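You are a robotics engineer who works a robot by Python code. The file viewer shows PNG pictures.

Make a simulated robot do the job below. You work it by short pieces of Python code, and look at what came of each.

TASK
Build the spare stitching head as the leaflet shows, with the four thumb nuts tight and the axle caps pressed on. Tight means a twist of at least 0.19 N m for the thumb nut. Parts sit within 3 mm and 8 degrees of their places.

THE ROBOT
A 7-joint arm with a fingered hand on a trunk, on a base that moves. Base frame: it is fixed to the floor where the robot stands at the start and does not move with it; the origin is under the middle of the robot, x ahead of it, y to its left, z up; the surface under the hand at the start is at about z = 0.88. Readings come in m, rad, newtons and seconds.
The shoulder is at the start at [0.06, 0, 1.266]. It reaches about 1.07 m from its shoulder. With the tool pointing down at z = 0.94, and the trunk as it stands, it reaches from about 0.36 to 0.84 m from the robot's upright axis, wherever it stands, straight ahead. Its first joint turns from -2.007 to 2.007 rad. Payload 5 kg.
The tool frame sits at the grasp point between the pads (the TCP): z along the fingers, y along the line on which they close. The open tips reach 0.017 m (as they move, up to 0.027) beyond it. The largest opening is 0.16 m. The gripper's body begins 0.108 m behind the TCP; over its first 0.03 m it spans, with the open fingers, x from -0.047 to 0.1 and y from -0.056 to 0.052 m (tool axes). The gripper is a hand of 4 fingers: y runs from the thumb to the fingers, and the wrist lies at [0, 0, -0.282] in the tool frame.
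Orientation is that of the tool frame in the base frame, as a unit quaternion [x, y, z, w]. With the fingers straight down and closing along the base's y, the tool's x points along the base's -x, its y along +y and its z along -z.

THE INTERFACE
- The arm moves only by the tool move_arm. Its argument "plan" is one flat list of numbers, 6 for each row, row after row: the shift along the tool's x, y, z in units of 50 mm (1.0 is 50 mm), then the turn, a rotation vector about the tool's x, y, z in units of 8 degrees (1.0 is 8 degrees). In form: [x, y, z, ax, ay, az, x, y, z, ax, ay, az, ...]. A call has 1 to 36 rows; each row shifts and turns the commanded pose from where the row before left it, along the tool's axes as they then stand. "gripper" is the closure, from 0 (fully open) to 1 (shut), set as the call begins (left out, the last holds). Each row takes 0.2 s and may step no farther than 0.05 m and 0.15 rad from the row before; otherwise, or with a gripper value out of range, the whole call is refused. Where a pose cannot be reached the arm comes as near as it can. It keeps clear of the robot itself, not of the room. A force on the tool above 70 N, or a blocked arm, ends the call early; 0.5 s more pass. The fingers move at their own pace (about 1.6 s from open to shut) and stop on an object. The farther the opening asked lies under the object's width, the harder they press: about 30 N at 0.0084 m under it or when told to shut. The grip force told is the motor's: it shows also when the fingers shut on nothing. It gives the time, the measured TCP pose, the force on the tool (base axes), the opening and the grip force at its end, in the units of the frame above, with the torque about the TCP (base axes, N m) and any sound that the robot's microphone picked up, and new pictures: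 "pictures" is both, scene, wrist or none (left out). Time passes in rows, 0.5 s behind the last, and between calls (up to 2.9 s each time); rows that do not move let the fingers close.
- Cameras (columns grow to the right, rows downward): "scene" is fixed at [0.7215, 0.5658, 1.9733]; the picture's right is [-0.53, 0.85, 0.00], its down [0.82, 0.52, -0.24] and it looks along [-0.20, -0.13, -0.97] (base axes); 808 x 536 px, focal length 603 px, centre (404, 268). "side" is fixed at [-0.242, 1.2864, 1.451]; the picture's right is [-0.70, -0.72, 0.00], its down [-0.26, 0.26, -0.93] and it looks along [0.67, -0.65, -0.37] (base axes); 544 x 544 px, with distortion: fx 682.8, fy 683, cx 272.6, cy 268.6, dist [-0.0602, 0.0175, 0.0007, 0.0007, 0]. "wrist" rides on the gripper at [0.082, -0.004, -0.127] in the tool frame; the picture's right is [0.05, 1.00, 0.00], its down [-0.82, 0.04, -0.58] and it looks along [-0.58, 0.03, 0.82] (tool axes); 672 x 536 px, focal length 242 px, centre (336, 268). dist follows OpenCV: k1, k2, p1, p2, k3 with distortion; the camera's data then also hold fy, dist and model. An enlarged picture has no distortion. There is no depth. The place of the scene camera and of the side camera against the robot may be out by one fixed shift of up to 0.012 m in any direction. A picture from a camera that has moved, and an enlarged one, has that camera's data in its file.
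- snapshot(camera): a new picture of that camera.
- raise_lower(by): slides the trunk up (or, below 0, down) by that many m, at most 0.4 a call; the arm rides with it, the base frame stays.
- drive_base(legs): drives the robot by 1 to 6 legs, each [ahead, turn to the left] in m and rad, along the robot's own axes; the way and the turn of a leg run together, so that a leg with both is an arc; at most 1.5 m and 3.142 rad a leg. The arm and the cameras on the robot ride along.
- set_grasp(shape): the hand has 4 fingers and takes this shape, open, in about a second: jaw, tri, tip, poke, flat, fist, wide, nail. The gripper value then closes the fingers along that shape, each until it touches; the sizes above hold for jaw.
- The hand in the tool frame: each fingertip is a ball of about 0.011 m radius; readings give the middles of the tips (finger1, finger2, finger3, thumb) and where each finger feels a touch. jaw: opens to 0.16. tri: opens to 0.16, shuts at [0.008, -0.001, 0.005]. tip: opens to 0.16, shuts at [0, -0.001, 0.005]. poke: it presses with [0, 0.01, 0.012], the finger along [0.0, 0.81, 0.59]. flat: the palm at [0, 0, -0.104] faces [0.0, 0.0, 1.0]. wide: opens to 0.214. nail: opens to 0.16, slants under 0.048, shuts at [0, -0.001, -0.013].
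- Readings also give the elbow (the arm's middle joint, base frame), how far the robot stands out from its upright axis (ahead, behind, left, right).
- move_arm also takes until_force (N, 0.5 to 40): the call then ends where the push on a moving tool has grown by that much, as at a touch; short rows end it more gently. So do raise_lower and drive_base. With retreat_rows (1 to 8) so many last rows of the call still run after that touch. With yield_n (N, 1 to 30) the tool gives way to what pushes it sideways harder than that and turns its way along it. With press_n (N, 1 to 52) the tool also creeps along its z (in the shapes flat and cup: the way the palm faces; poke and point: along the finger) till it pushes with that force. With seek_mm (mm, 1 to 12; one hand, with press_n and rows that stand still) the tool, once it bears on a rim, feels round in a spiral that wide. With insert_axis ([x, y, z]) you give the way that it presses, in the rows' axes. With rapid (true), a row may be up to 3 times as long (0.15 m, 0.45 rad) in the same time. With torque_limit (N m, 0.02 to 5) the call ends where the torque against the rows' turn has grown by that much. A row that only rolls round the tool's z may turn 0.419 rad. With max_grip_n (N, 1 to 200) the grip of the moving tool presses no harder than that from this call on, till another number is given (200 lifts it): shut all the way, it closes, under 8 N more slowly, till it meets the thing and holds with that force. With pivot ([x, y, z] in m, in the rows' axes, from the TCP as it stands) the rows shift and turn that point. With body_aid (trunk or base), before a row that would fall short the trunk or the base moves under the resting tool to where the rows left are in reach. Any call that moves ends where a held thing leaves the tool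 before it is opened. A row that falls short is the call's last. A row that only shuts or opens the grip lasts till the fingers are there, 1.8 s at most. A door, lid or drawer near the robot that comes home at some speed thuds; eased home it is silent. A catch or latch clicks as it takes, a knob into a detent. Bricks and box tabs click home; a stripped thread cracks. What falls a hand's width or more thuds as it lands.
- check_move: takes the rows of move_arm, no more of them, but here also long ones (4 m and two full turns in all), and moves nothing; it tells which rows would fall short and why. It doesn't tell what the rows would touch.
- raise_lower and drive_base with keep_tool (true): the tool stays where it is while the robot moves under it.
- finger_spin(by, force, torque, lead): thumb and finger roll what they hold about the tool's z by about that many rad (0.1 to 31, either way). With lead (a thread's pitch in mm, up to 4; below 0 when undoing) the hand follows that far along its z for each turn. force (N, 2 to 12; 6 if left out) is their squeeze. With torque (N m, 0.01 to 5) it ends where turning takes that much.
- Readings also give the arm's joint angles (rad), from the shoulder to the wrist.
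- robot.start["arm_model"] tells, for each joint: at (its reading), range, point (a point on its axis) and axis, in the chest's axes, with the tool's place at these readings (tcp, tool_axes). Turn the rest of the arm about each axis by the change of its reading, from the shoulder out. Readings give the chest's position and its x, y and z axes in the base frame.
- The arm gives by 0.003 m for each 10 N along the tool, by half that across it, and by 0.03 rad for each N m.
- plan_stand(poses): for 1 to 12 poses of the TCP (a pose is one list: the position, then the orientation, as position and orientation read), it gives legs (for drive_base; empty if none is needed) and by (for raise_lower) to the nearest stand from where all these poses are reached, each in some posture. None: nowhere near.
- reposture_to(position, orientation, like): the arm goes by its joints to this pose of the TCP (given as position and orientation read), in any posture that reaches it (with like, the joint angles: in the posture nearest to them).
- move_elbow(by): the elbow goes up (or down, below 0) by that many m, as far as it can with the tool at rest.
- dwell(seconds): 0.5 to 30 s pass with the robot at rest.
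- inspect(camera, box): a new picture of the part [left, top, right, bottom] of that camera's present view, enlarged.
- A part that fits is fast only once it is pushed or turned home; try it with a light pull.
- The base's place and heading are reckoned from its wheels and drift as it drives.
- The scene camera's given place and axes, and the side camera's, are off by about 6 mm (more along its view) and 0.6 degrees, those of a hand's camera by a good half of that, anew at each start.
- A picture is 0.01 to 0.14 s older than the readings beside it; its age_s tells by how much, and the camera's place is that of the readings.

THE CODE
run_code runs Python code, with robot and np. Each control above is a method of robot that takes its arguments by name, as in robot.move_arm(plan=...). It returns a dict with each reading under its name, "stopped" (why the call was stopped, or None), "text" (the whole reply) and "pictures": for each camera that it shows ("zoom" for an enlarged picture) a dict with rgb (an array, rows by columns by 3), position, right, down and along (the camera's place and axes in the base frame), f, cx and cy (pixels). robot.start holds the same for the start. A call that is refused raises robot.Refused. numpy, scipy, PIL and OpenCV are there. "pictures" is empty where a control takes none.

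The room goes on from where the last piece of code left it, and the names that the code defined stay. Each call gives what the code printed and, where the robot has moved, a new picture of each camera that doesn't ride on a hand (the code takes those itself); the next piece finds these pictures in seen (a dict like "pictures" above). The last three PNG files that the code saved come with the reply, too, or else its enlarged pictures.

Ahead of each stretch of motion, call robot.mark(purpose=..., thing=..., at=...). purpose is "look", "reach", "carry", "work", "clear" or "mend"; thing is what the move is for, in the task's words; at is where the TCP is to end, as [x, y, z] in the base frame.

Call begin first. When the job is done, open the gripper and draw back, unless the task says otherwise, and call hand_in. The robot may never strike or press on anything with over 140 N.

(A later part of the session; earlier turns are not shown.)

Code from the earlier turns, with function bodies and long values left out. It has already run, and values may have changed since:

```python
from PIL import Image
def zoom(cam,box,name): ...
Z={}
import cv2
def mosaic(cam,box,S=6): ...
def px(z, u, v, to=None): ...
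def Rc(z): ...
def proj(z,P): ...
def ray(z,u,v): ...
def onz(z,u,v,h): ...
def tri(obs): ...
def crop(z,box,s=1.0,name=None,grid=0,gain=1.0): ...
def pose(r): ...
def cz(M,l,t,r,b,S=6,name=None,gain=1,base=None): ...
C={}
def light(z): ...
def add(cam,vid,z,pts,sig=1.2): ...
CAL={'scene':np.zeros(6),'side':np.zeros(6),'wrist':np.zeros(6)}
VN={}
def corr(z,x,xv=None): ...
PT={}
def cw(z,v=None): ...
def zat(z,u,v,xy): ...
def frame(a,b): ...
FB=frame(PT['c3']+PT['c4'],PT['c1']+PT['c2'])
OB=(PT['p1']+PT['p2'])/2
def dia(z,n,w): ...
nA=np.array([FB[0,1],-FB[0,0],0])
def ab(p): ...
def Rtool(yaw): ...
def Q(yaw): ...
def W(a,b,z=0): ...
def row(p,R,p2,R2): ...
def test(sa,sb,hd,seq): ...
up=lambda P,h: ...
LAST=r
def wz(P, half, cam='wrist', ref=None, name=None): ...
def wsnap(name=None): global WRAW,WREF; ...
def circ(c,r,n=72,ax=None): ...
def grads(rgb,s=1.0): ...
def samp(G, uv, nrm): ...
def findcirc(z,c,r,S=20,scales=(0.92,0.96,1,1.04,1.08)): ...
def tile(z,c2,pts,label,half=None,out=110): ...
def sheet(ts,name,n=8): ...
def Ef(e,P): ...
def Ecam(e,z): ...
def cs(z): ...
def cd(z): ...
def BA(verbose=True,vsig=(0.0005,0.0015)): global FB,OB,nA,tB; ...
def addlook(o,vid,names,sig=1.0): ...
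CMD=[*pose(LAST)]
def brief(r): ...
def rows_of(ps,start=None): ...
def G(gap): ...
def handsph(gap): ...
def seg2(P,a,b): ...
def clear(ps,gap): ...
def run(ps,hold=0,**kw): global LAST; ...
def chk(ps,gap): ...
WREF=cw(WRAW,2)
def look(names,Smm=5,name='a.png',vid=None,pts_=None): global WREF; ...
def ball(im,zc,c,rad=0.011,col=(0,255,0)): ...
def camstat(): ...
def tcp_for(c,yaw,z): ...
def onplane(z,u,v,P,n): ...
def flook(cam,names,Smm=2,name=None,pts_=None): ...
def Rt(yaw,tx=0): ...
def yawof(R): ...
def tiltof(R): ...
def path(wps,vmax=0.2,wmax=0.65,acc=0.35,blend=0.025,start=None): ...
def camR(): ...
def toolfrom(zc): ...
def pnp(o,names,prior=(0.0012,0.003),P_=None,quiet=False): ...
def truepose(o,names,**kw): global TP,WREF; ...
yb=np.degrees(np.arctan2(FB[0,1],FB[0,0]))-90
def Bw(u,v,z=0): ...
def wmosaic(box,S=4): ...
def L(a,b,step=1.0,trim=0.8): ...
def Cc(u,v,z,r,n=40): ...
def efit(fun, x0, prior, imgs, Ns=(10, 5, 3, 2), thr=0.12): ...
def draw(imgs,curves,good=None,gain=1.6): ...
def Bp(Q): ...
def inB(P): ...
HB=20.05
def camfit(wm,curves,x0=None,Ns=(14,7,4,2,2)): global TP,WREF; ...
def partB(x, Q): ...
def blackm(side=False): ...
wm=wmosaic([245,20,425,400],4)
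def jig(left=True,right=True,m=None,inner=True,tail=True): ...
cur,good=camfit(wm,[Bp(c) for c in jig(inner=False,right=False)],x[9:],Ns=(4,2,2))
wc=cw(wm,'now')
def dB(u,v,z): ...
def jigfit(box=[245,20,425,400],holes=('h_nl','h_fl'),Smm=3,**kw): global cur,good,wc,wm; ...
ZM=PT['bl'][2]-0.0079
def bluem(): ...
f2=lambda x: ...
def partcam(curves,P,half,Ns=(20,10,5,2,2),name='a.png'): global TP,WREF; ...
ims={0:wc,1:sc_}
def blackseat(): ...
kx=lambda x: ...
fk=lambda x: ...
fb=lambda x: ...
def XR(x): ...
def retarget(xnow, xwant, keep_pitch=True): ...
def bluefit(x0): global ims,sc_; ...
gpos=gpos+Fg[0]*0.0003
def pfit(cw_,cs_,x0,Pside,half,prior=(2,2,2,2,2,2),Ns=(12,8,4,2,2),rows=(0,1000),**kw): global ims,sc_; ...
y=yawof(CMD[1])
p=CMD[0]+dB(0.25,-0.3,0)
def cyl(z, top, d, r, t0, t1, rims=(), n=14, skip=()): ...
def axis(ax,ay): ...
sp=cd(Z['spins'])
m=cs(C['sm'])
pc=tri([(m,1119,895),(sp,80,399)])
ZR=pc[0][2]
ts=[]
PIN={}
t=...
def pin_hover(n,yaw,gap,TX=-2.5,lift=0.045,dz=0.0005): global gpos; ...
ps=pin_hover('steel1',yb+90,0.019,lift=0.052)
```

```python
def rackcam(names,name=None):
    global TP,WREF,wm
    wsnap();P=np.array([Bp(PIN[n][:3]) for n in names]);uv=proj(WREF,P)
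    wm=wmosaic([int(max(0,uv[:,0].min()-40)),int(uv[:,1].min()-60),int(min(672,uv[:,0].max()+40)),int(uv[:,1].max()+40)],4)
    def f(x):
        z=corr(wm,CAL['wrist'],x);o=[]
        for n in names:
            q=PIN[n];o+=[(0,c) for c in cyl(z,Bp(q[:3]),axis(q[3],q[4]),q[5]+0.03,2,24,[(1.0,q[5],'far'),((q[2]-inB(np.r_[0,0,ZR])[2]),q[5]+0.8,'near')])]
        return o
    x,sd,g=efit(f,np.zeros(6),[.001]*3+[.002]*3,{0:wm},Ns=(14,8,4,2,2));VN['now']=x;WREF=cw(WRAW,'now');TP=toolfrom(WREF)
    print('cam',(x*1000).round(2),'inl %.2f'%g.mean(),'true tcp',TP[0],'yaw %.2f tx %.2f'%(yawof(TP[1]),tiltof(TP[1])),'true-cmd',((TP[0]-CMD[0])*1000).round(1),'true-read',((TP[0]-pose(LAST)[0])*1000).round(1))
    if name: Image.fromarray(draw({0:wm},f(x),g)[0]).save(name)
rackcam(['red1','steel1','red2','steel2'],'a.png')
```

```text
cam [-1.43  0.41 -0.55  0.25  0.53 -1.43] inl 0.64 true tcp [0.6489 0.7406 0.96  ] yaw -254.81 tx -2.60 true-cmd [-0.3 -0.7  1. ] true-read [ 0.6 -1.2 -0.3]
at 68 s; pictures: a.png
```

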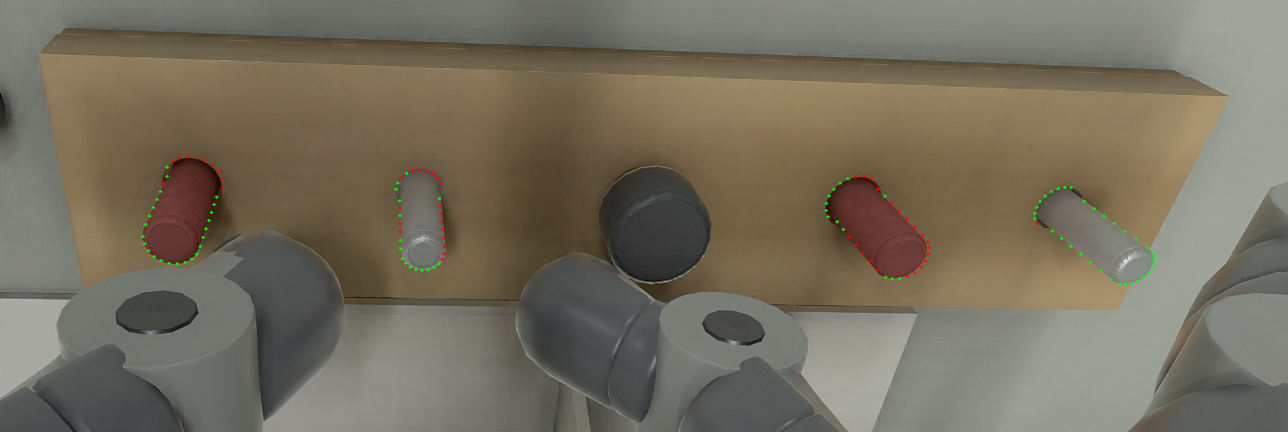

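```python
def descend_grip(gpos,gap,close,force,hold0=0):
    y=yawof(CMD[1]);t=tiltof(CMD[1]);CMD[0]=TP[0].copy()
    mid=np.r_[gpos[:2],gpos[2]+min(0.016,0.65*(CMD[0][2]-gpos[2]))]
    kw={} if gap is None else dict(gripper=G(gap))
    r=run([(CMD[0].copy(),CMD[1].copy())]*hold0+path([(mid,y,t),(gpos,y,t)],vmax=0.025,blend=0.003),until_force=3,**kw)
    if r['stopped']: return False
    r=run([],hold=1,gripper=G(close),max_grip_n=force);return True
gpos[2]+=0.0008
ok=descend_grip(gpos,0.017,0.0,12)
wsnap();zt=wz(gpos-[0,0,0.01],0.04,name='a.png');zs=wz(gpos-[0,0,0.01],0.04,'side',name='b.png')
```

```text
t 69.5 pos [0.6497 0.7428 0.9334] yaw -254.71 tilt [-14.  43.] F [-0.4, 0.2, 0.3] T [-0.05, -0.02, -0.03] gap 0.0170 grip 0.1 | read-cmd mm [ 0.5  1.6 -0.4] 
  tips [0.0008, 0.0194, 0.0064] [0.0002, -0.021, 0.0038] q [-0.513, 0.974, 0.253, 1.374, -0.482, 0.934, -1.127] chest z 1.2675 ["joints allow a turn about the tool's z of: [5.236, -2.094]"]
t 71.0 pos [0.6497 0.7427 0.9338] yaw -254.71 tilt [-12.  45.] F [-0.1, 0.0, 0.3] T [0.0, 0.0, -0.02] gap 0.0044 grip 12.0 | read-cmd mm [ 0.5  1.5 -0. ] 
  tips [0.0, 0.0117, 0.006] [0.0005, -0.0129, 0.0042] q [-0.513, 0.972, 0.253, 1.374, -0.482, 0.934, -1.127] chest z 1.2675 ['mean force: [0.02, -0.08, 0.0]', 'touch: [-, [0.001, 0.0037, 0.0051], -, [0.0002, -0.0037, 0.0054]]', "joints allow a turn about the tool's z of: [5.236, -2.094]"]
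at 71 s; pictures: scene, side, a.png, b.png
```

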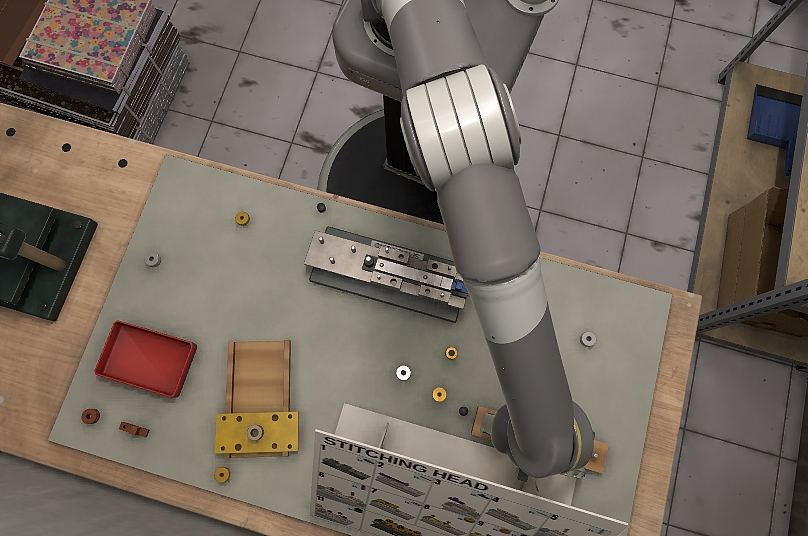

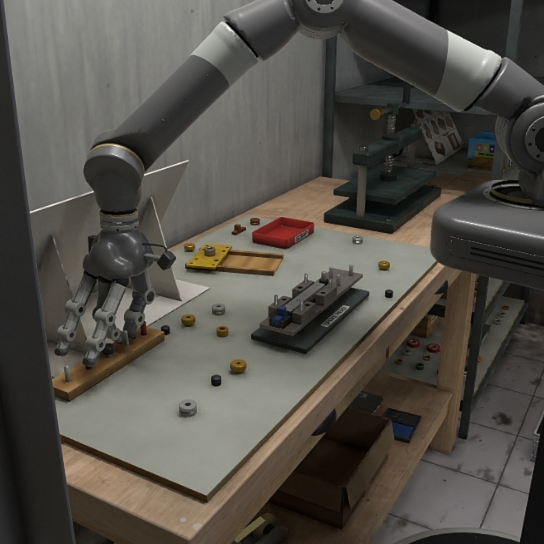

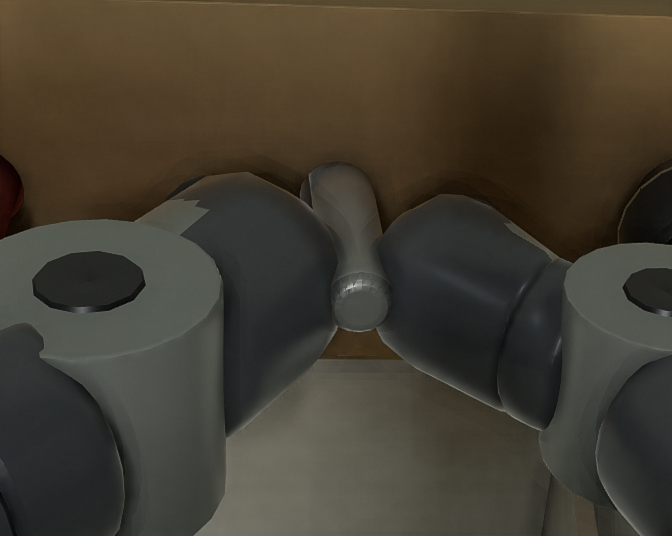

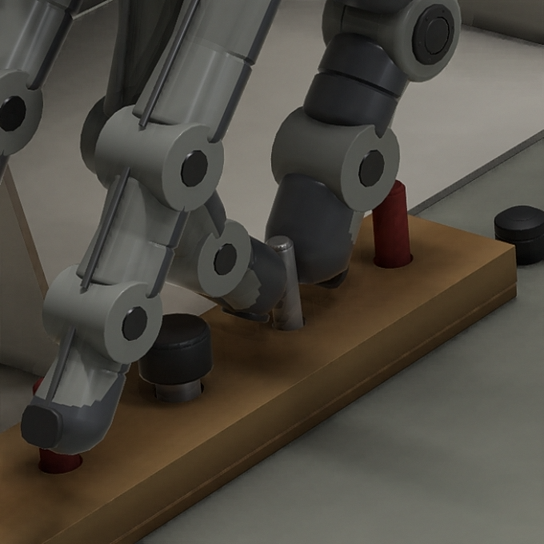

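```python
HOLE=dict(nr=(-10.8,23.3),fr=(-10.8,-23.3),nl=(50.75,23.3),fl=(50.75,-23.3))
def pin_carry(h,yaw,TX,Lp):
    y0=yawof(CMD[1]);t0=tiltof(CMD[1])
    hov=np.r_[(Bw(*HOLE[h])+Rtool(yaw)[:,1]*(0.0007+np.radians(-TX)*0))[:2],OB[2]+(20+Lp+5)/1000]
    ps=path([(CMD[0]+[0,0,0.032],y0,t0),(CMD[0]+[0,0,0.07]-nA*0.05,y0,t0),(np.r_[hov[:2],1.028],yaw,TX),(hov,yaw,TX)],blend=0.008,acc=0.25);chk(ps,0.01)
    return ps,hov
ps,hov=pin_carry('nr',50,-5,38.5)
robot.mark(purpose='carry',thing='steel pin',at=[float(x) for x in Bw(*HOLE['nr'],39)])
if clear(ps,0.01)>0.012: r=run(ps)
wsnap('b.png');zt=wz(hov-[0,0,0.03],0.06,name='a.png');zs=wz(hov-[0,0,0.025],0.03,'side',name='c.png')
```

```text
rows 19 leaflet clearance 0.022 every row is in reach
t 75.2 pos [0.4937 0.4204 0.9954] yaw 50.21 tilt [51. 71.] F [-1.1, -0.9, -0.9] T [0.0, 0.01, -0.05] gap 0.0043 grip 12.2 | read-cmd mm [-1.6  2.  -0.7] 
  tips [0.0, 0.0117, 0.006] [0.0005, -0.0129, 0.0042] q [-0.23, 0.257, 0.112, 2.531, -0.052, 0.321, -0.51] chest z 1.2675 ['touch: [-, [0.0007, 0.0048, 0.0054], -, [0.0019, -0.0027, 0.0055]]', "joints allow a turn about the tool's z of: [5.411, -3.491]"]
at 75 s; pictures: scene, side, b.png, a.png, c.png
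```

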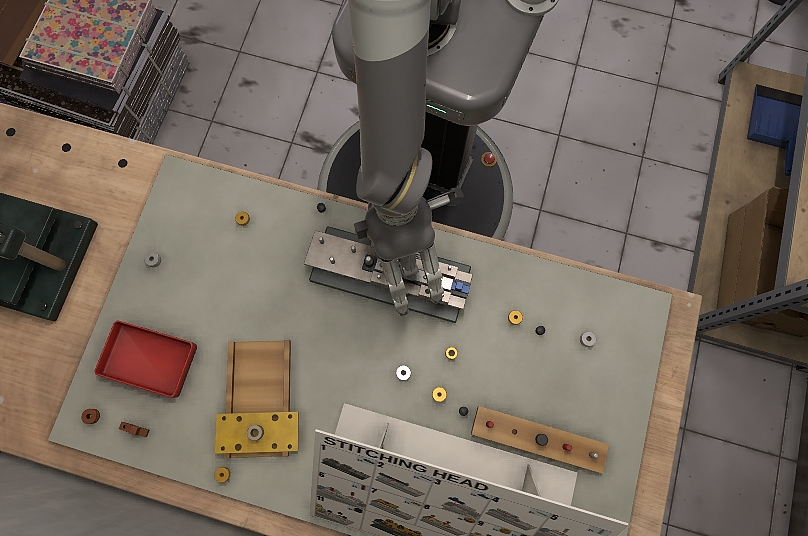

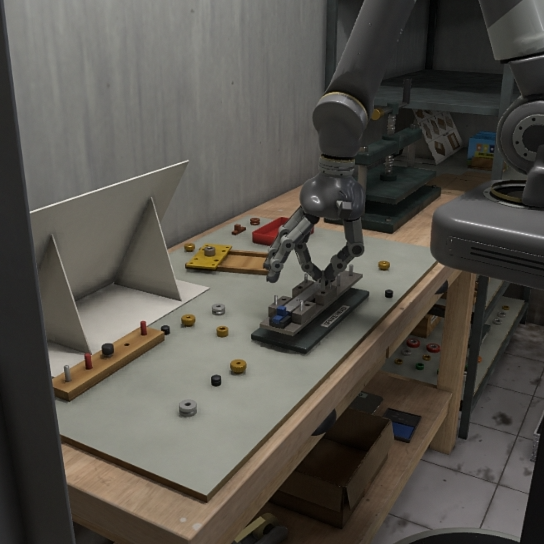

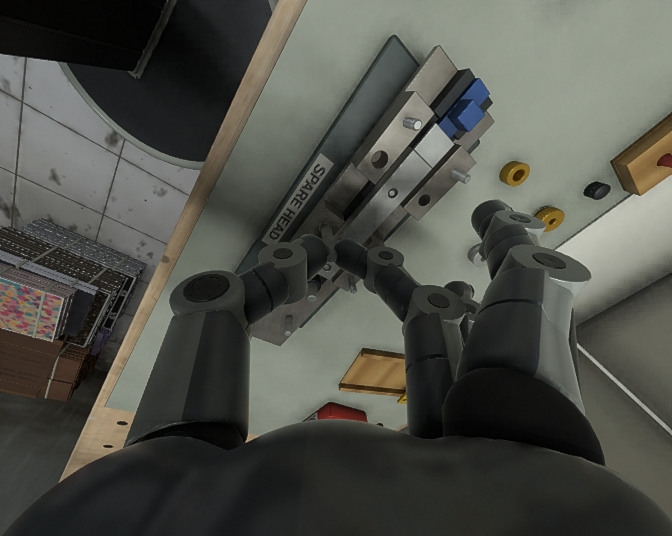

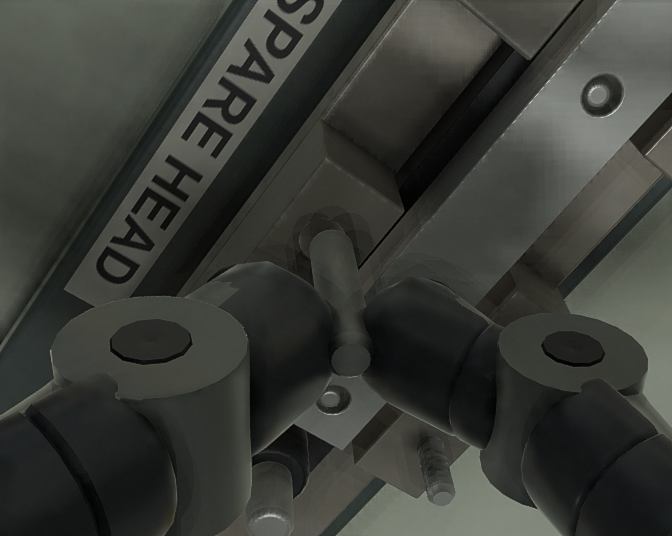

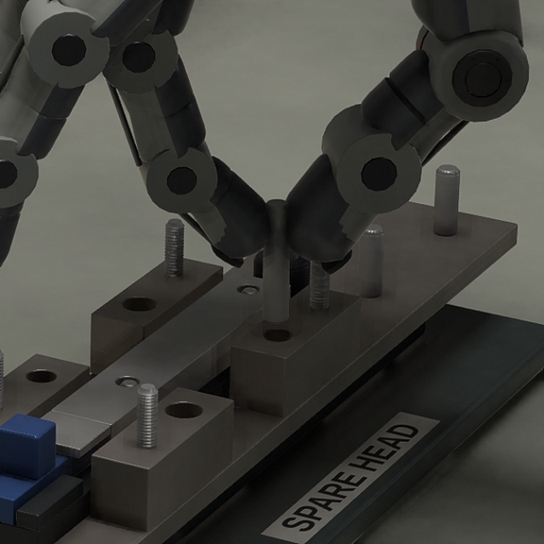

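```python
def stretch(im,lo=1,hi=99):
    g=im.astype(float);a,b=np.percentile(g,[lo,hi]);return (255*np.clip((g-a)/(b-a+1e-6),0,1)**0.8).astype(np.uint8)
def jigbox(extra=20):
    uv=proj(WREF,Bp(np.array([[u,v,z] for u in(119,-52) for v in(-33,33) for z in(0,20)])))
    return [int(max(0,uv[:,0].min()-extra)),int(max(0,uv[:,1].min()-extra)),int(min(672,uv[:,0].max()+extra)),int(min(420,uv[:,1].max()+extra))]
def tipfit(x0,r,Lp,prior=(1.5,1.5,1.5,4,4,1.0),Ns=(10,6,3,2,2),tw=(12,),ts=(16,),thr=0.05):
    # x: tip u,v,z ; lean of the down axis toward u, v (deg); length
    global ims
    P=Bp(x0[:3])+[0,0,Lp/2000]
    za=cw(wz(P,0.012),'now');zs=cd(wz(P,0.012,'side'));ims={0:za,1:zs}
    def f(x):
        d=axis(x[3],x[4]);top=Bp(x[:3])-d*x[5]/1000;l=x[5]
        return [(0,c) for c in cyl(za,top,d,r,tw[0],l-1.5,[(l-0.8,r-0.1,'near'),(0.9,r-0.05,'farm'),(0.9,r-0.05,'nearm')],20)]+[(1,c) for c in cyl(zs,top,d,r,ts[0],l-1.5,[(l-0.4,r-0.4,'nearm'),(0.1,r-0.9,'farm')],20)]
    x,sd,g=efit(f,np.r_[x0[:5],Lp],prior,ims,Ns=Ns,thr=thr);print('PIN',x.round(2),sd.round(2),'inl %.2f'%g.mean())
    o=[]
    for k,z in ims.items():
        c=proj(z,P);h=170 if k==0 else 95
        zz=crop(z,[c[0]-h*0.6,c[1]-h,c[0]+h*0.6,c[1]+h],260/h);raw=stretch(zz['rgb']);im=raw.copy();i=0
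        for kk,uv in f(x):
            if kk==k:
                for j,q in enumerate(uv):
                    q=px(z,*q,zz);cv2.circle(im,(int(q[0]),int(q[1])),1,(0,255,0) if g[i+j] else (255,0,0),-1)
            i+=len(uv)
        o.append(im[:516,:308])
    Image.fromarray(np.hstack(o)).save('a.png');return x
wsnap();jigfit(box=jigbox(),holes=('h_nl','h_fl'),tail=False)
t=inB(TP[0]+TP[1]@[0.0005,-0.0006,0])
xp=tipfit([t[0],t[1],t[2]-38.5,0,0],3.97,38.5)
```

```text
h_nl [-9.2  2.6] s1.19 k1.03 | h_fl [-6.2  4.6] s1.06 k0.98 | 
cam [ 0.75 -0.71  1.89 -1.48 -1.11 -1.77] sd [0.26 0.26 0.18 1.35 1.33 1.  ] inl 316/680
true tcp B [-9.9  23.02 61.92] yaw 50.09 tx -5.04 pitch 0.22 true-read [ 1.2 -1.6 -0.9] true-cmd [-0.4  0.4 -1.6]
PIN [-8.99 23.45 25.52 -1.46 -0.34 38.66] [0.25 0.23 0.66 0.44 0.42 0.66] inl 0.71
at 75 s; pictures: a.png
```

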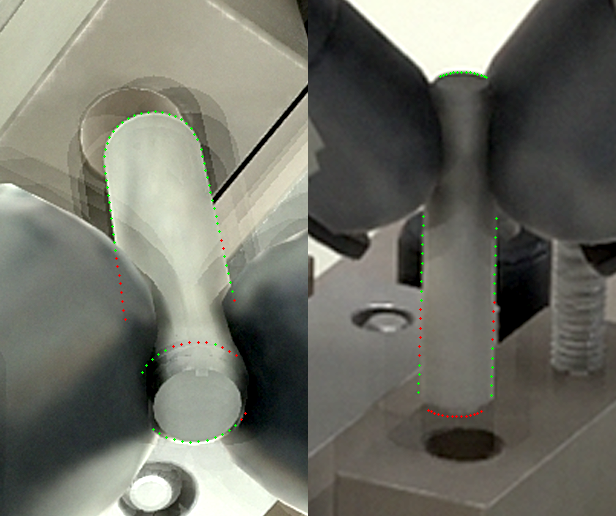

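```python
def holefit(h,r,name='b.png',z=HB):
    out=[];res=[]
    for k in(0,1):
        zc=ims[k];P=Bw(*h,z)
        f=lambda x:[(0,c) for c in cyl(zc,Bw(x[0],x[1],z),axis(0,0),r,0,0,[(0,r,'near' if k==0 else 'all')])]
        x,sd,g=efit(f,np.array(h,float),[1,1],{0:zc},Ns=(8,4,2,2),thr=0.05);res.append(x-h);print('hole off view',k,(x-h).round(2),'inl %.2f'%g.mean())
        c=proj(zc,P);hh=90 if k==0 else 45;zz=crop(zc,[c[0]-hh,c[1]-hh,c[0]+hh,c[1]+hh],150/hh);im=stretch(zz['rgb'])
        for j,q in enumerate(f(x)[0][1]): q=px(zc,*q,zz);cv2.circle(im,(int(q[0]),int(q[1])),1,(0,255,0) if g[j] else (255,0,0),-1)
        out.append(im[:296,:296])
    if name: Image.fromarray(np.hstack(out)).save(name)
    return res
ho=holefit(HOLE['nr'],4.8)
Image.fromarray(draw({0:wc},cur,good)[0]).save('a.png')
```

```text
hole off view 0 [-0.28 -0.19] inl 0.80
hole off view 1 [-0.44 -0.13] inl 0.75
at 75 s; pictures: b.png, a.png
```

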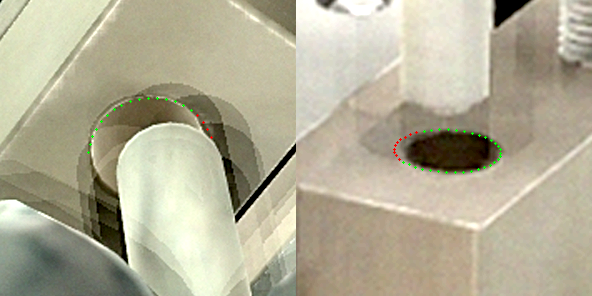

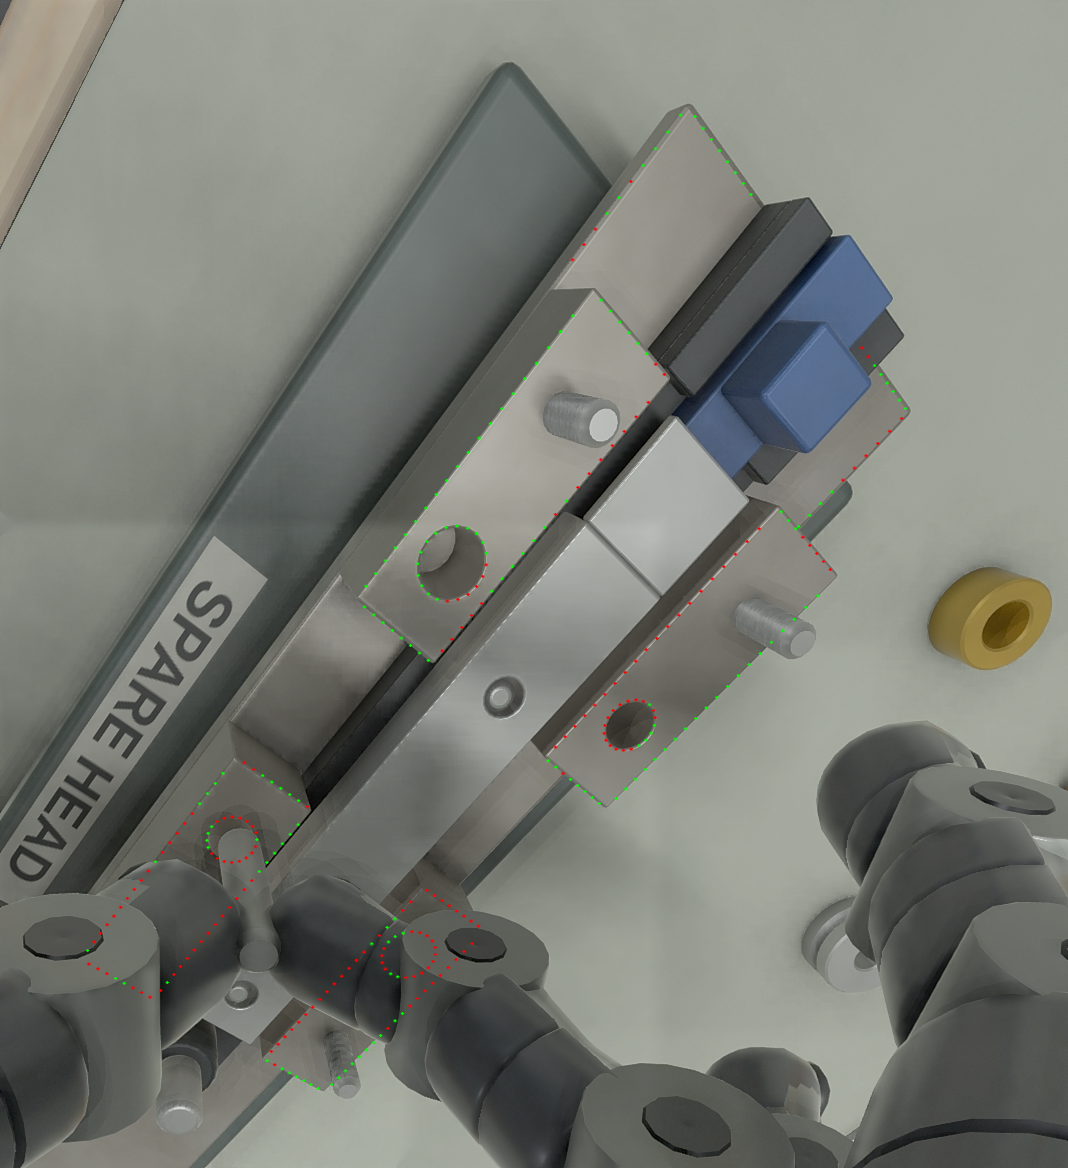

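```python
def shiftB(du,dv,dz,**kw):
    y=yawof(CMD[1]);t=tiltof(CMD[1]);return CMD[0]+dB(du,dv,dz),y,t
CMD[0]=TP[0].copy()
h=np.array(HOLE['nr'])+ho[0]*0.8
r=run(path([shiftB(h[0]-xp[0],h[1]-xp[1],21.7-xp[2])],vmax=0.012),until_force=2)
wsnap();jigfit(box=jigbox(),holes=('h_nl','h_fl'),tail=False)
xp=tipfit([h[0],h[1],21.7,xp[3],xp[4]],3.97,38.6)
ho=holefit(HOLE['nr'],4.8)
```

```text
t 76.0 pos [0.4955 0.4175 0.993 ] yaw 50.20 tilt [53. 70.] F [0.0, -0.1, 1.4] T [-0.01, 0.02, 0.02] gap 0.0043 grip 12.1 | read-cmd mm [-0.2  0.6  2.3] 
  tips [0.0, 0.0117, 0.006] [0.0005, -0.0129, 0.0042] q [-0.225, 0.269, 0.112, 2.531, -0.049, 0.304, -0.511] chest z 1.2675 ['touch: [-, [0.0018, 0.0052, 0.0045], -, [0.0026, -0.0029, 0.005]]', "joints allow a turn about the tool's z of: [5.061, -3.491]"]
h_nl [-7.6 -1.2] s1.20 k1.03 | h_fl [-5.   0.6] s1.00 k0.98 | 
cam [ 0.46 -0.6   1.56  0.7  -1.17 -2.78] sd [0.25 0.25 0.17 1.3  1.31 1.02] inl 314/680
true tcp B [-11.62  22.33  57.96] yaw 50.11 tx -5.16 pitch 0.22 true-read [ 0.5 -0.2 -2.5] true-cmd [ 0.3  0.4 -0.1]
PIN [-10.5   22.8   22.12  -2.38  -1.8   39.95] [0.13 0.12 0.27 0.34 0.33 0.41] inl 0.81
hole off view 0 [-0.43  0.16] inl 0.60
hole off view 1 [-0.53 -0.13] inl 0.70
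at 76 s; pictures: scene, side, a.png, b.png
```

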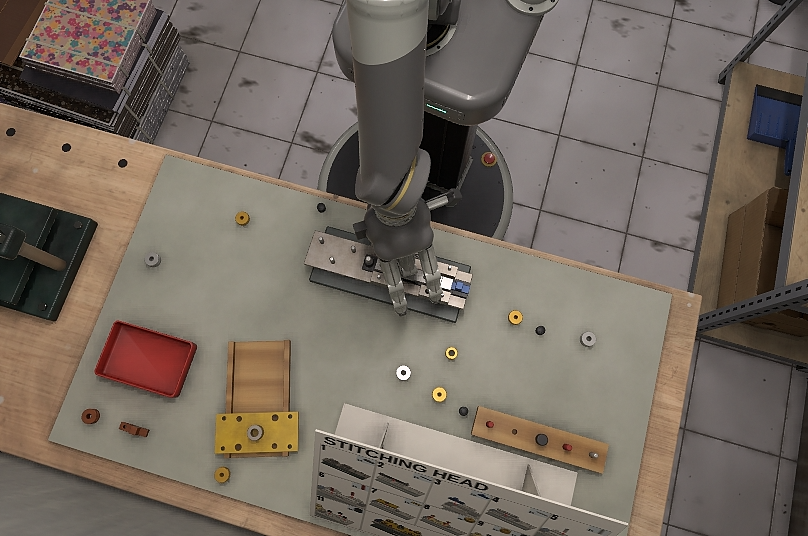

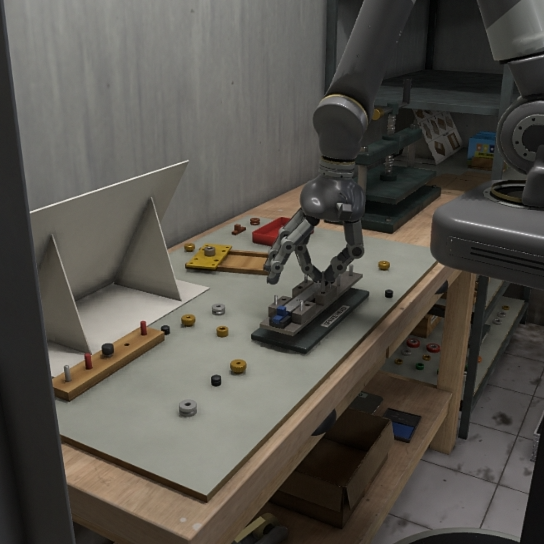

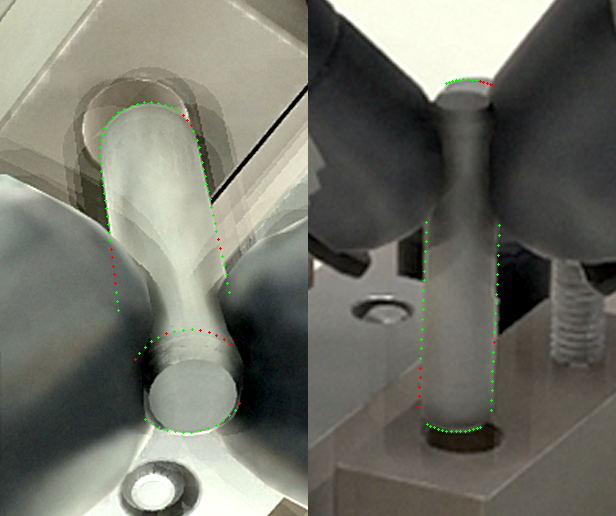

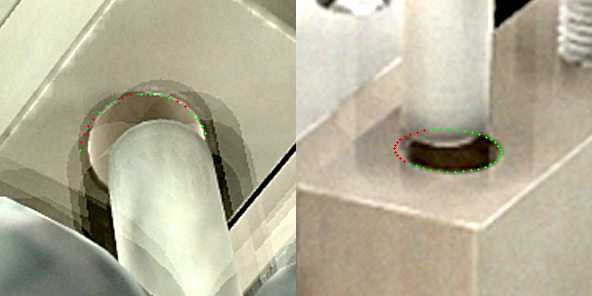

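```python
def insert(du,dv,depth,lean=(0,0),first=1.0,guard=3):
    CMD[0]=TP[0].copy()
    a=shiftB(du,dv,-first);b=shiftB(du+np.radians(lean[0])*depth*0.7,dv+np.radians(lean[1])*depth*0.7,-depth)
    return run(path([a,b],vmax=0.012,blend=0.0004),until_force=guard)
r=insert(-0.55,0.35,18.5,(-1.6,-0.5))
wsnap();zt=wz(Bw(*HOLE['nr'],25),0.04,name='a.png');zs=wz(Bw(*HOLE['nr'],28),0.03,'side',name='b.png')
```

```text
t 78.4 pos [0.4954 0.417  0.9739] yaw 50.21 tilt [51. 71.] F [0.0, 0.6, 0.2] T [0.05, 0.02, 0.01] gap 0.0043 grip 11.9 | read-cmd mm [-0.6  0.7  1.9] 
  tips [0.0, 0.0117, 0.006] [0.0002, -0.0132, 0.0035] q [-0.232, 0.326, 0.101, 2.531, -0.04, 0.237, -0.49] chest z 1.2675 ['touch: [-, [0.0013, 0.0048, 0.0061], -, [0.0007, -0.004, 0.0048]]', "joints allow a turn about the tool's z of: [4.887, -3.491]", "stopped in row 8: the force on the tool changed by as much as was asked; the commanded pose now lies on the row's line, as far along as the tool got"]
STOPPED: stopped in row 8: the force on the tool changed by as much as was asked; the commanded pose now lies on the row's line, as far along as the tool got
at 78 s; pictures: scene, side, a.png, b.png
```

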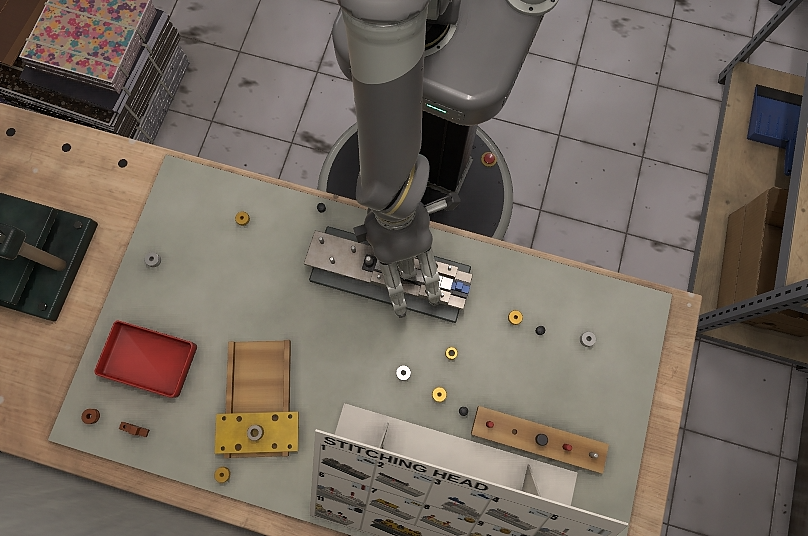

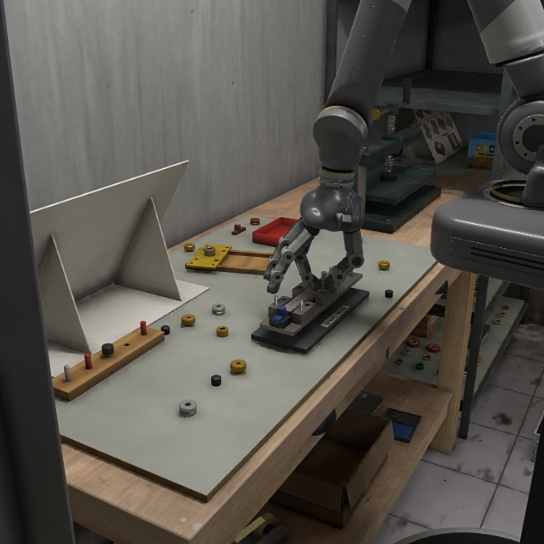

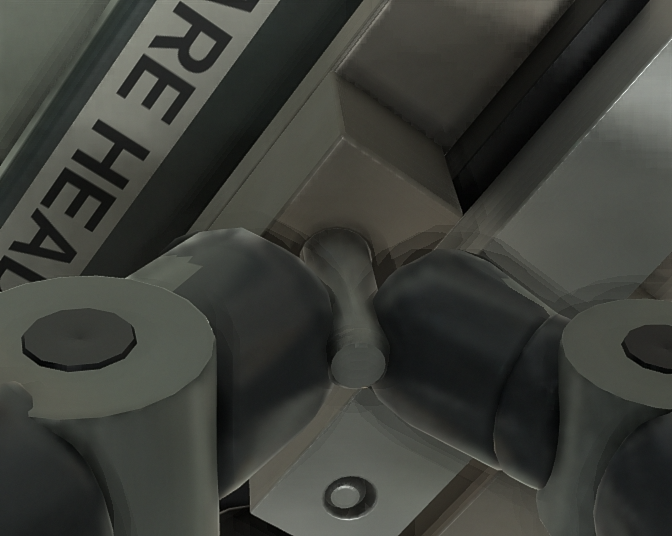

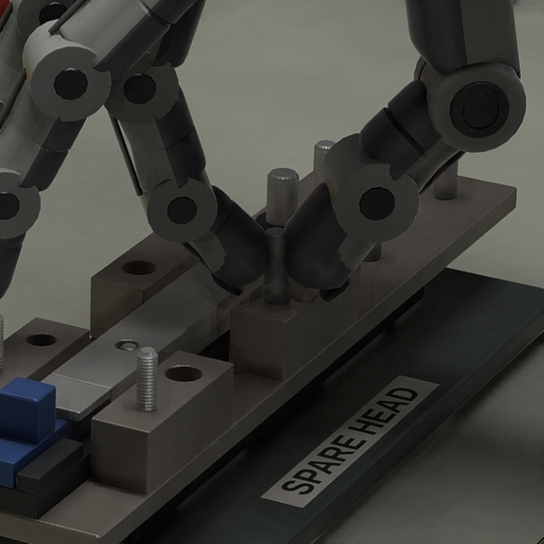

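```python
def tcp_for(c,yaw,z,off=0.0008): return np.r_[(c+Rtool(yaw)[:,1]*off)[:2],z]
def release(thing,gap,lift=0.04):
    robot.mark(purpose='clear',thing=thing,at=[float(x) for x in CMD[0]+[0,0,lift]])
    return run([],hold=1,gripper=G(gap))
r=release('steel pin',0.017)
zs=wz(Bw(*HOLE['nr'],28),0.03,'side',name='c.png')
ps=pin_hover('steel2',92,0.017,TX=-4,lift=0.042,dz=-0.0005)
robot.mark(purpose='reach',thing='steel pin',at=[float(x) for x in gpos])
if clear(ps,0.025)>0.012:
    r=run(ps);rackcam(['red1','red2','steel2'],'a.png');camstat()
    zs=wz(gpos+[0,0,0.005],0.03,'side',name='b.png')
```

```text
t 79.9 pos [0.4954 0.4171 0.9737] yaw 50.20 tilt [53. 70.] F [-0.4, 0.1, -0.1] T [0.01, 0.01, 0.03] gap 0.0172 grip 0.0 | read-cmd mm [ 0.   0.1 -0.2] 
  tips [-0.0002, 0.0191, 0.0061] [-0.0004, -0.0219, 0.0045] q [-0.23, 0.328, 0.103, 2.531, -0.04, 0.236, -0.49] chest z 1.2675 ['mean force: [0.24, -0.01, 0.76]', "joints allow a turn about the tool's z of: [4.887, -3.491]"]
rows 17 leaflet clearance 0.023 every row is in reach
grasp clearance 0.033091906048892686
t 83.7 pos [0.6137 0.8722 0.9602] yaw -267.59 tilt [-6. 72.] F [0.6, 0.4, 0.3] T [-0.03, 0.01, -0.01] gap 0.0171 grip 0.1 | read-cmd mm [-0.5  1.   0.1] 
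  tips [-0.0002, 0.0191, 0.0061] [-0.0001, -0.0208, 0.004] q [-0.712, 1.114, 0.237, 1.0, -0.517, 1.161, -0.871] chest z 1.2675 ["joints allow a turn about the tool's z of: [4.538, -2.269]"]
cam [-0.95  0.57  0.91  0.09  1.36 -2.31] inl 0.76 true tcp [0.6157 0.871  0.9597] yaw -267.91 tx -4.22 true-cmd [ 1.5 -0.2 -0.4] true-read [ 2.  -1.2 -0.5]
at 84 s; pictures: scene, side, c.png, a.png, b.png
```

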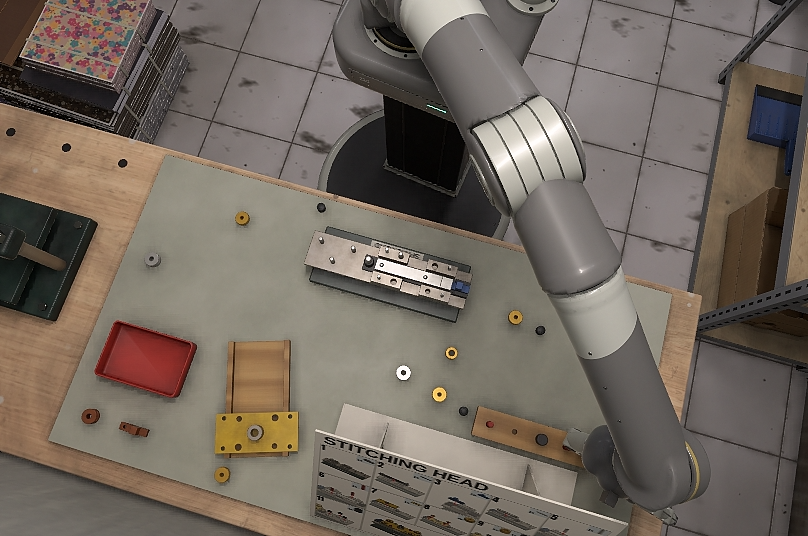

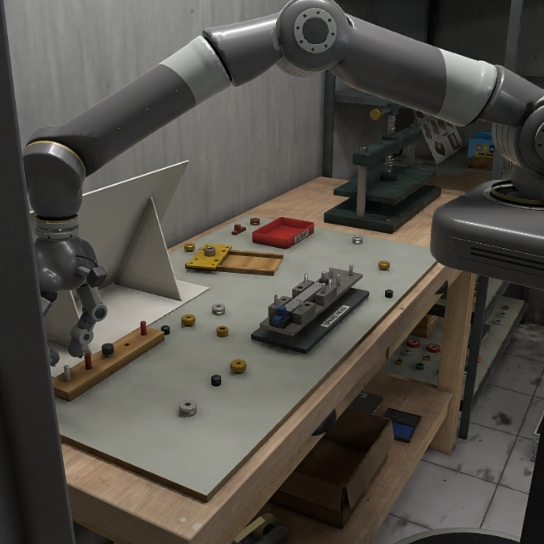

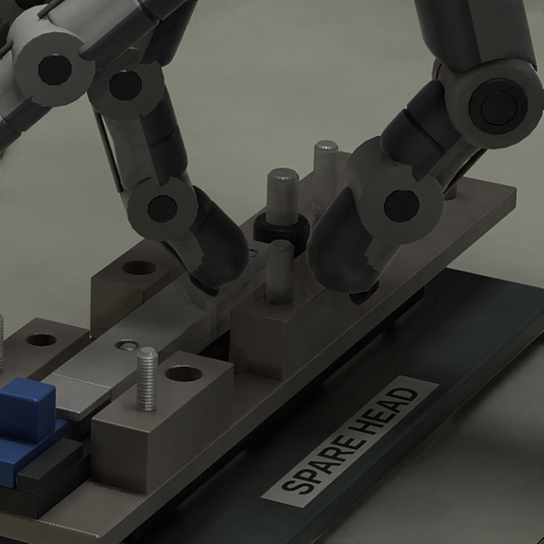

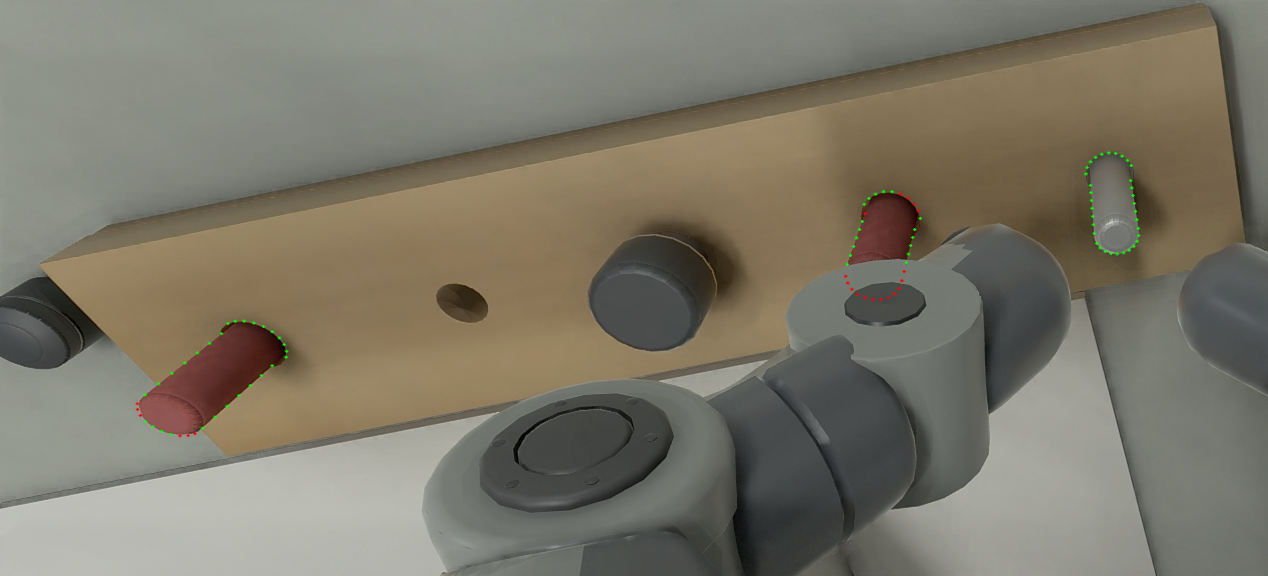

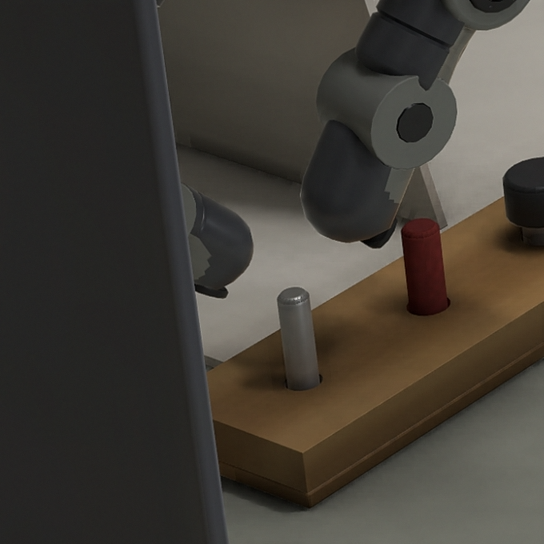

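```python
ok=descend_grip(gpos,None,0.0,12)
if ok:
    wsnap();zt=wz(gpos-[0,0,0.01],0.04,name='c.png')
    ps,hov=pin_carry('fl',50,-5,38.5)
    robot.mark(purpose='carry',thing='steel pin',at=[float(x) for x in Bw(*HOLE['fl'],39)])
    if clear(ps,0.01)>0.012:
        r=run(ps)
        wsnap();jigfit(box=jigbox(),holes=('h_nl',),tail=False)
        t=inB(TP[0]+TP[1]@[0.0005,-0.0006,0])
        xp=tipfit([t[0],t[1],t[2]-38,0,0],3.97,38.5,prior=(1.5,1.5,1.5,4,4,0.3));ho=holefit(HOLE['fl'],4.8)
```

```text
t 85.3 pos [0.6118 0.8723 0.9352] yaw -267.71 tilt [-3. 74.] F [-0.8, -0.5, 0.7] T [-0.02, 0.01, -0.01] gap 0.0171 grip 0.0 | read-cmd mm [-2.4  1.1  1.1] 
  tips [-0.0002, 0.0191, 0.0061] [-0.0001, -0.0208, 0.004] q [-0.714, 1.147, 0.236, 1.005, -0.51, 1.114, -0.85] chest z 1.2675 ["joints allow a turn about the tool's z of: [4.538, -2.269]"]
t 86.8 pos [0.6118 0.8724 0.9351] yaw -267.71 tilt [-3. 74.] F [0.7, 0.0, 1.1] T [0.01, 0.0, -0.01] gap 0.0029 grip 12.1 | read-cmd mm [-2.4  1.2  1. ] 
  tips [-0.0001, 0.0113, 0.0059] [0.0, -0.0144, 0.0045] q [-0.714, 1.147, 0.237, 1.005, -0.51, 1.112, -0.85] chest z 1.2675 ['mean force: [0.12, 0.08, 0.2]', 'touch: [-, [0.0003, 0.003, 0.0064], -, [0.0003, -0.0036, 0.0048]]', "joints allow a turn about the tool's z of: [4.538, -2.269]"]
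rows 18 leaflet clearance 0.025 every row is in reach
t 90.8 pos [0.5222 0.4915 0.9963] yaw 50.09 tilt [50. 67.] F [0.0, -0.4, 0.2] T [0.05, 0.01, 0.0] gap 0.0029 grip 12.0 | read-cmd mm [-2.   1.5  0.2] 
  tips [-0.0001, 0.0113, 0.0059] [0.0, -0.0144, 0.0045] q [-0.361, 0.354, 0.119, 2.351, -0.145, 0.415, -0.333] chest z 1.2675 ['touch: [-, [-0.0003, 0.0033, 0.0064], -, [0.0003, -0.0044, 0.0048]]', "joints allow a turn about the tool's z of: [5.236, -3.491]"]
h_nl [-3.4  1.4] s1.17 k1.02 | 
cam [-0.19  0.2   0.47 -3.08 -2.63  2.27] sd [0.34 0.35 0.18 1.89 1.64 1.07] inl 311/680
true tcp B [ 51.61 -23.57  62.65] yaw 50.29 tx -4.82 pitch 0.44 true-read [ 1.5 -1.2 -1.1] true-cmd [-0.4  0.4 -0.8]
PIN [ 51.04 -23.03  25.29  -0.91   0.18  38.24] [0.13 0.11 0.29 0.25 0.29 0.26] inl 0.88
hole off view 0 [-0.02 -0.38] inl 0.75
hole off view 1 [-0.04  0.66] inl 0.68
at 91 s; pictures: scene, side, c.png, a.png, b.png
```

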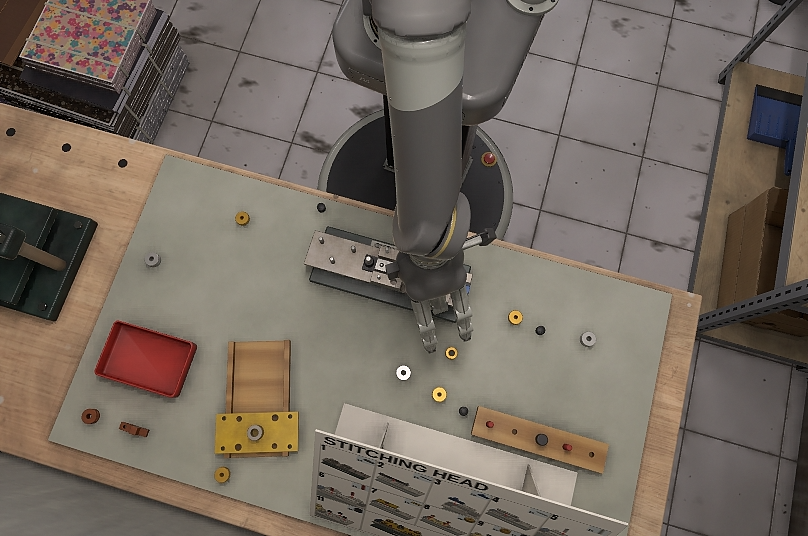

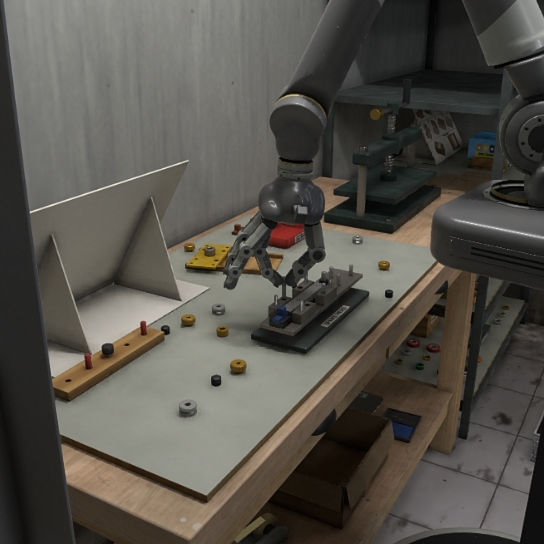

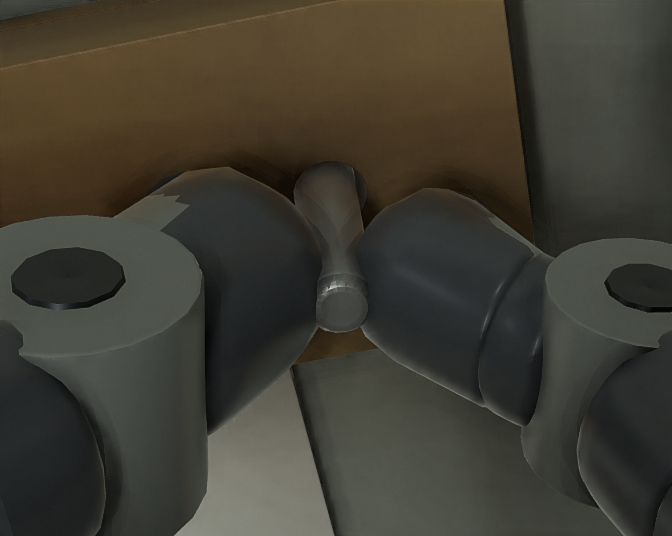

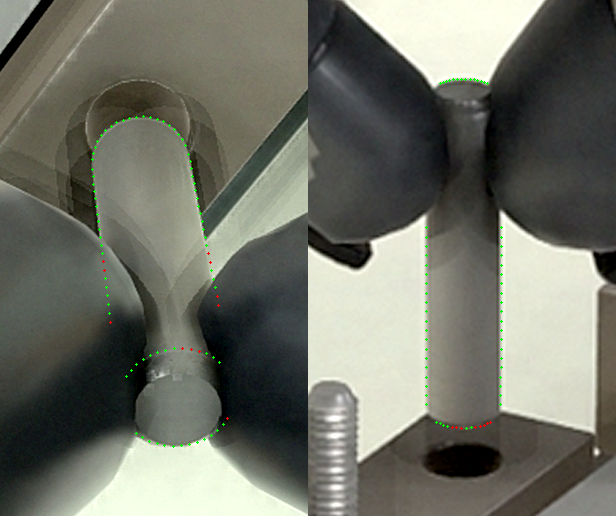

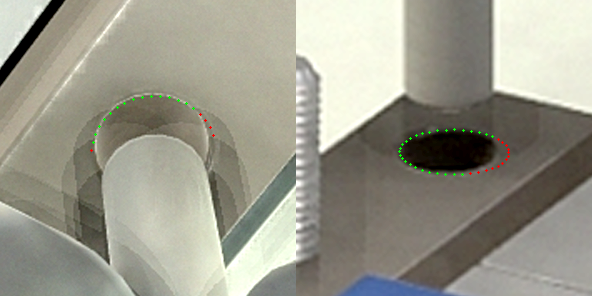

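```python
r=insert(-0.45,-0.25,20.6,(-0.9,0),first=3)
zs=wz(Bw(*HOLE['fl'],28),0.03,'side',name='b.png')
dz=inB(pose(r)[0])[2];print('tcp z',dz)
if dz<47:
    r=release('steel pin',0.019)
    zs=wz(Bw(*HOLE['fl'],28),0.03,'side',name='c.png')
    ps=pin_hover('red1',yb+90,0.019,TX=-4.5,lift=0.04,dz=-0.0005)
    robot.mark(purpose='reach',thing='red pin',at=[float(x) for x in gpos])
    if clear(ps,0.025)>0.012:
        r=run(ps);rackcam(['red1','red2'],'a.png');camstat()
```

```text
t 93.0 pos [0.5235 0.489  0.9751] yaw 50.09 tilt [50. 67.] F [-0.5, 0.7, 0.0] T [-0.01, 0.03, -0.01] gap 0.0029 grip 11.8 | read-cmd mm [-0.7 -0.7  0.5] 
  tips [-0.0001, 0.0113, 0.0059] [0.0, -0.0144, 0.0045] q [-0.37, 0.408, 0.108, 2.354, -0.14, 0.351, -0.307] chest z 1.2675 ['touch: [-, [-0.0005, 0.0033, 0.0059], -, [-0.0001, -0.0048, 0.0052]]', "joints allow a turn about the tool's z of: [4.712, -3.491]"]
tcp z 42.549803176593734
t 94.3 pos [0.5235 0.4891 0.9754] yaw 49.99 tilt [51. 69.] F [-0.1, -0.4, -0.4] T [-0.01, -0.01, 0.01] gap 0.0186 grip 0.1 | read-cmd mm [-0.7 -0.6  0.8] 
  tips [-0.0005, 0.0196, 0.0067] [-0.0001, -0.0227, 0.0039] q [-0.37, 0.407, 0.108, 2.354, -0.14, 0.351, -0.307] chest z 1.2675 ['mean force: [0.09, 0.12, -0.26]', "joints allow a turn about the tool's z of: [4.712, -3.491]"]
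rows 14 leaflet clearance 0.021 every row is in reach
grasp clearance 0.030803390562584076
t 97.5 pos [0.6597 0.6971 0.96  ] yaw -254.81 tilt [-22.  76.] F [-0.4, -0.6, 0.2] T [-0.03, -0.02, -0.01] gap 0.0184 grip 0.0 | read-cmd mm [-1.  -0.4  1.7] 
  tips [-0.0005, 0.0196, 0.0067] [-0.0001, -0.0227, 0.0039] q [-0.389, 0.878, 0.305, 1.504, -0.469, 0.887, -1.18] chest z 1.2676 ["joints allow a turn about the tool's z of: [5.411, -2.094]"]
cam [-1.19  0.34  0.81 -0.07  2.49 -1.07] inl 0.82 true tcp [0.66   0.6958 0.9591] yaw -254.79 tx -4.43 true-cmd [-0.7 -1.7  0.9] true-read [ 0.3 -1.3 -0.9]
at 98 s; pictures: scene, side, b.png, c.png, a.png
```

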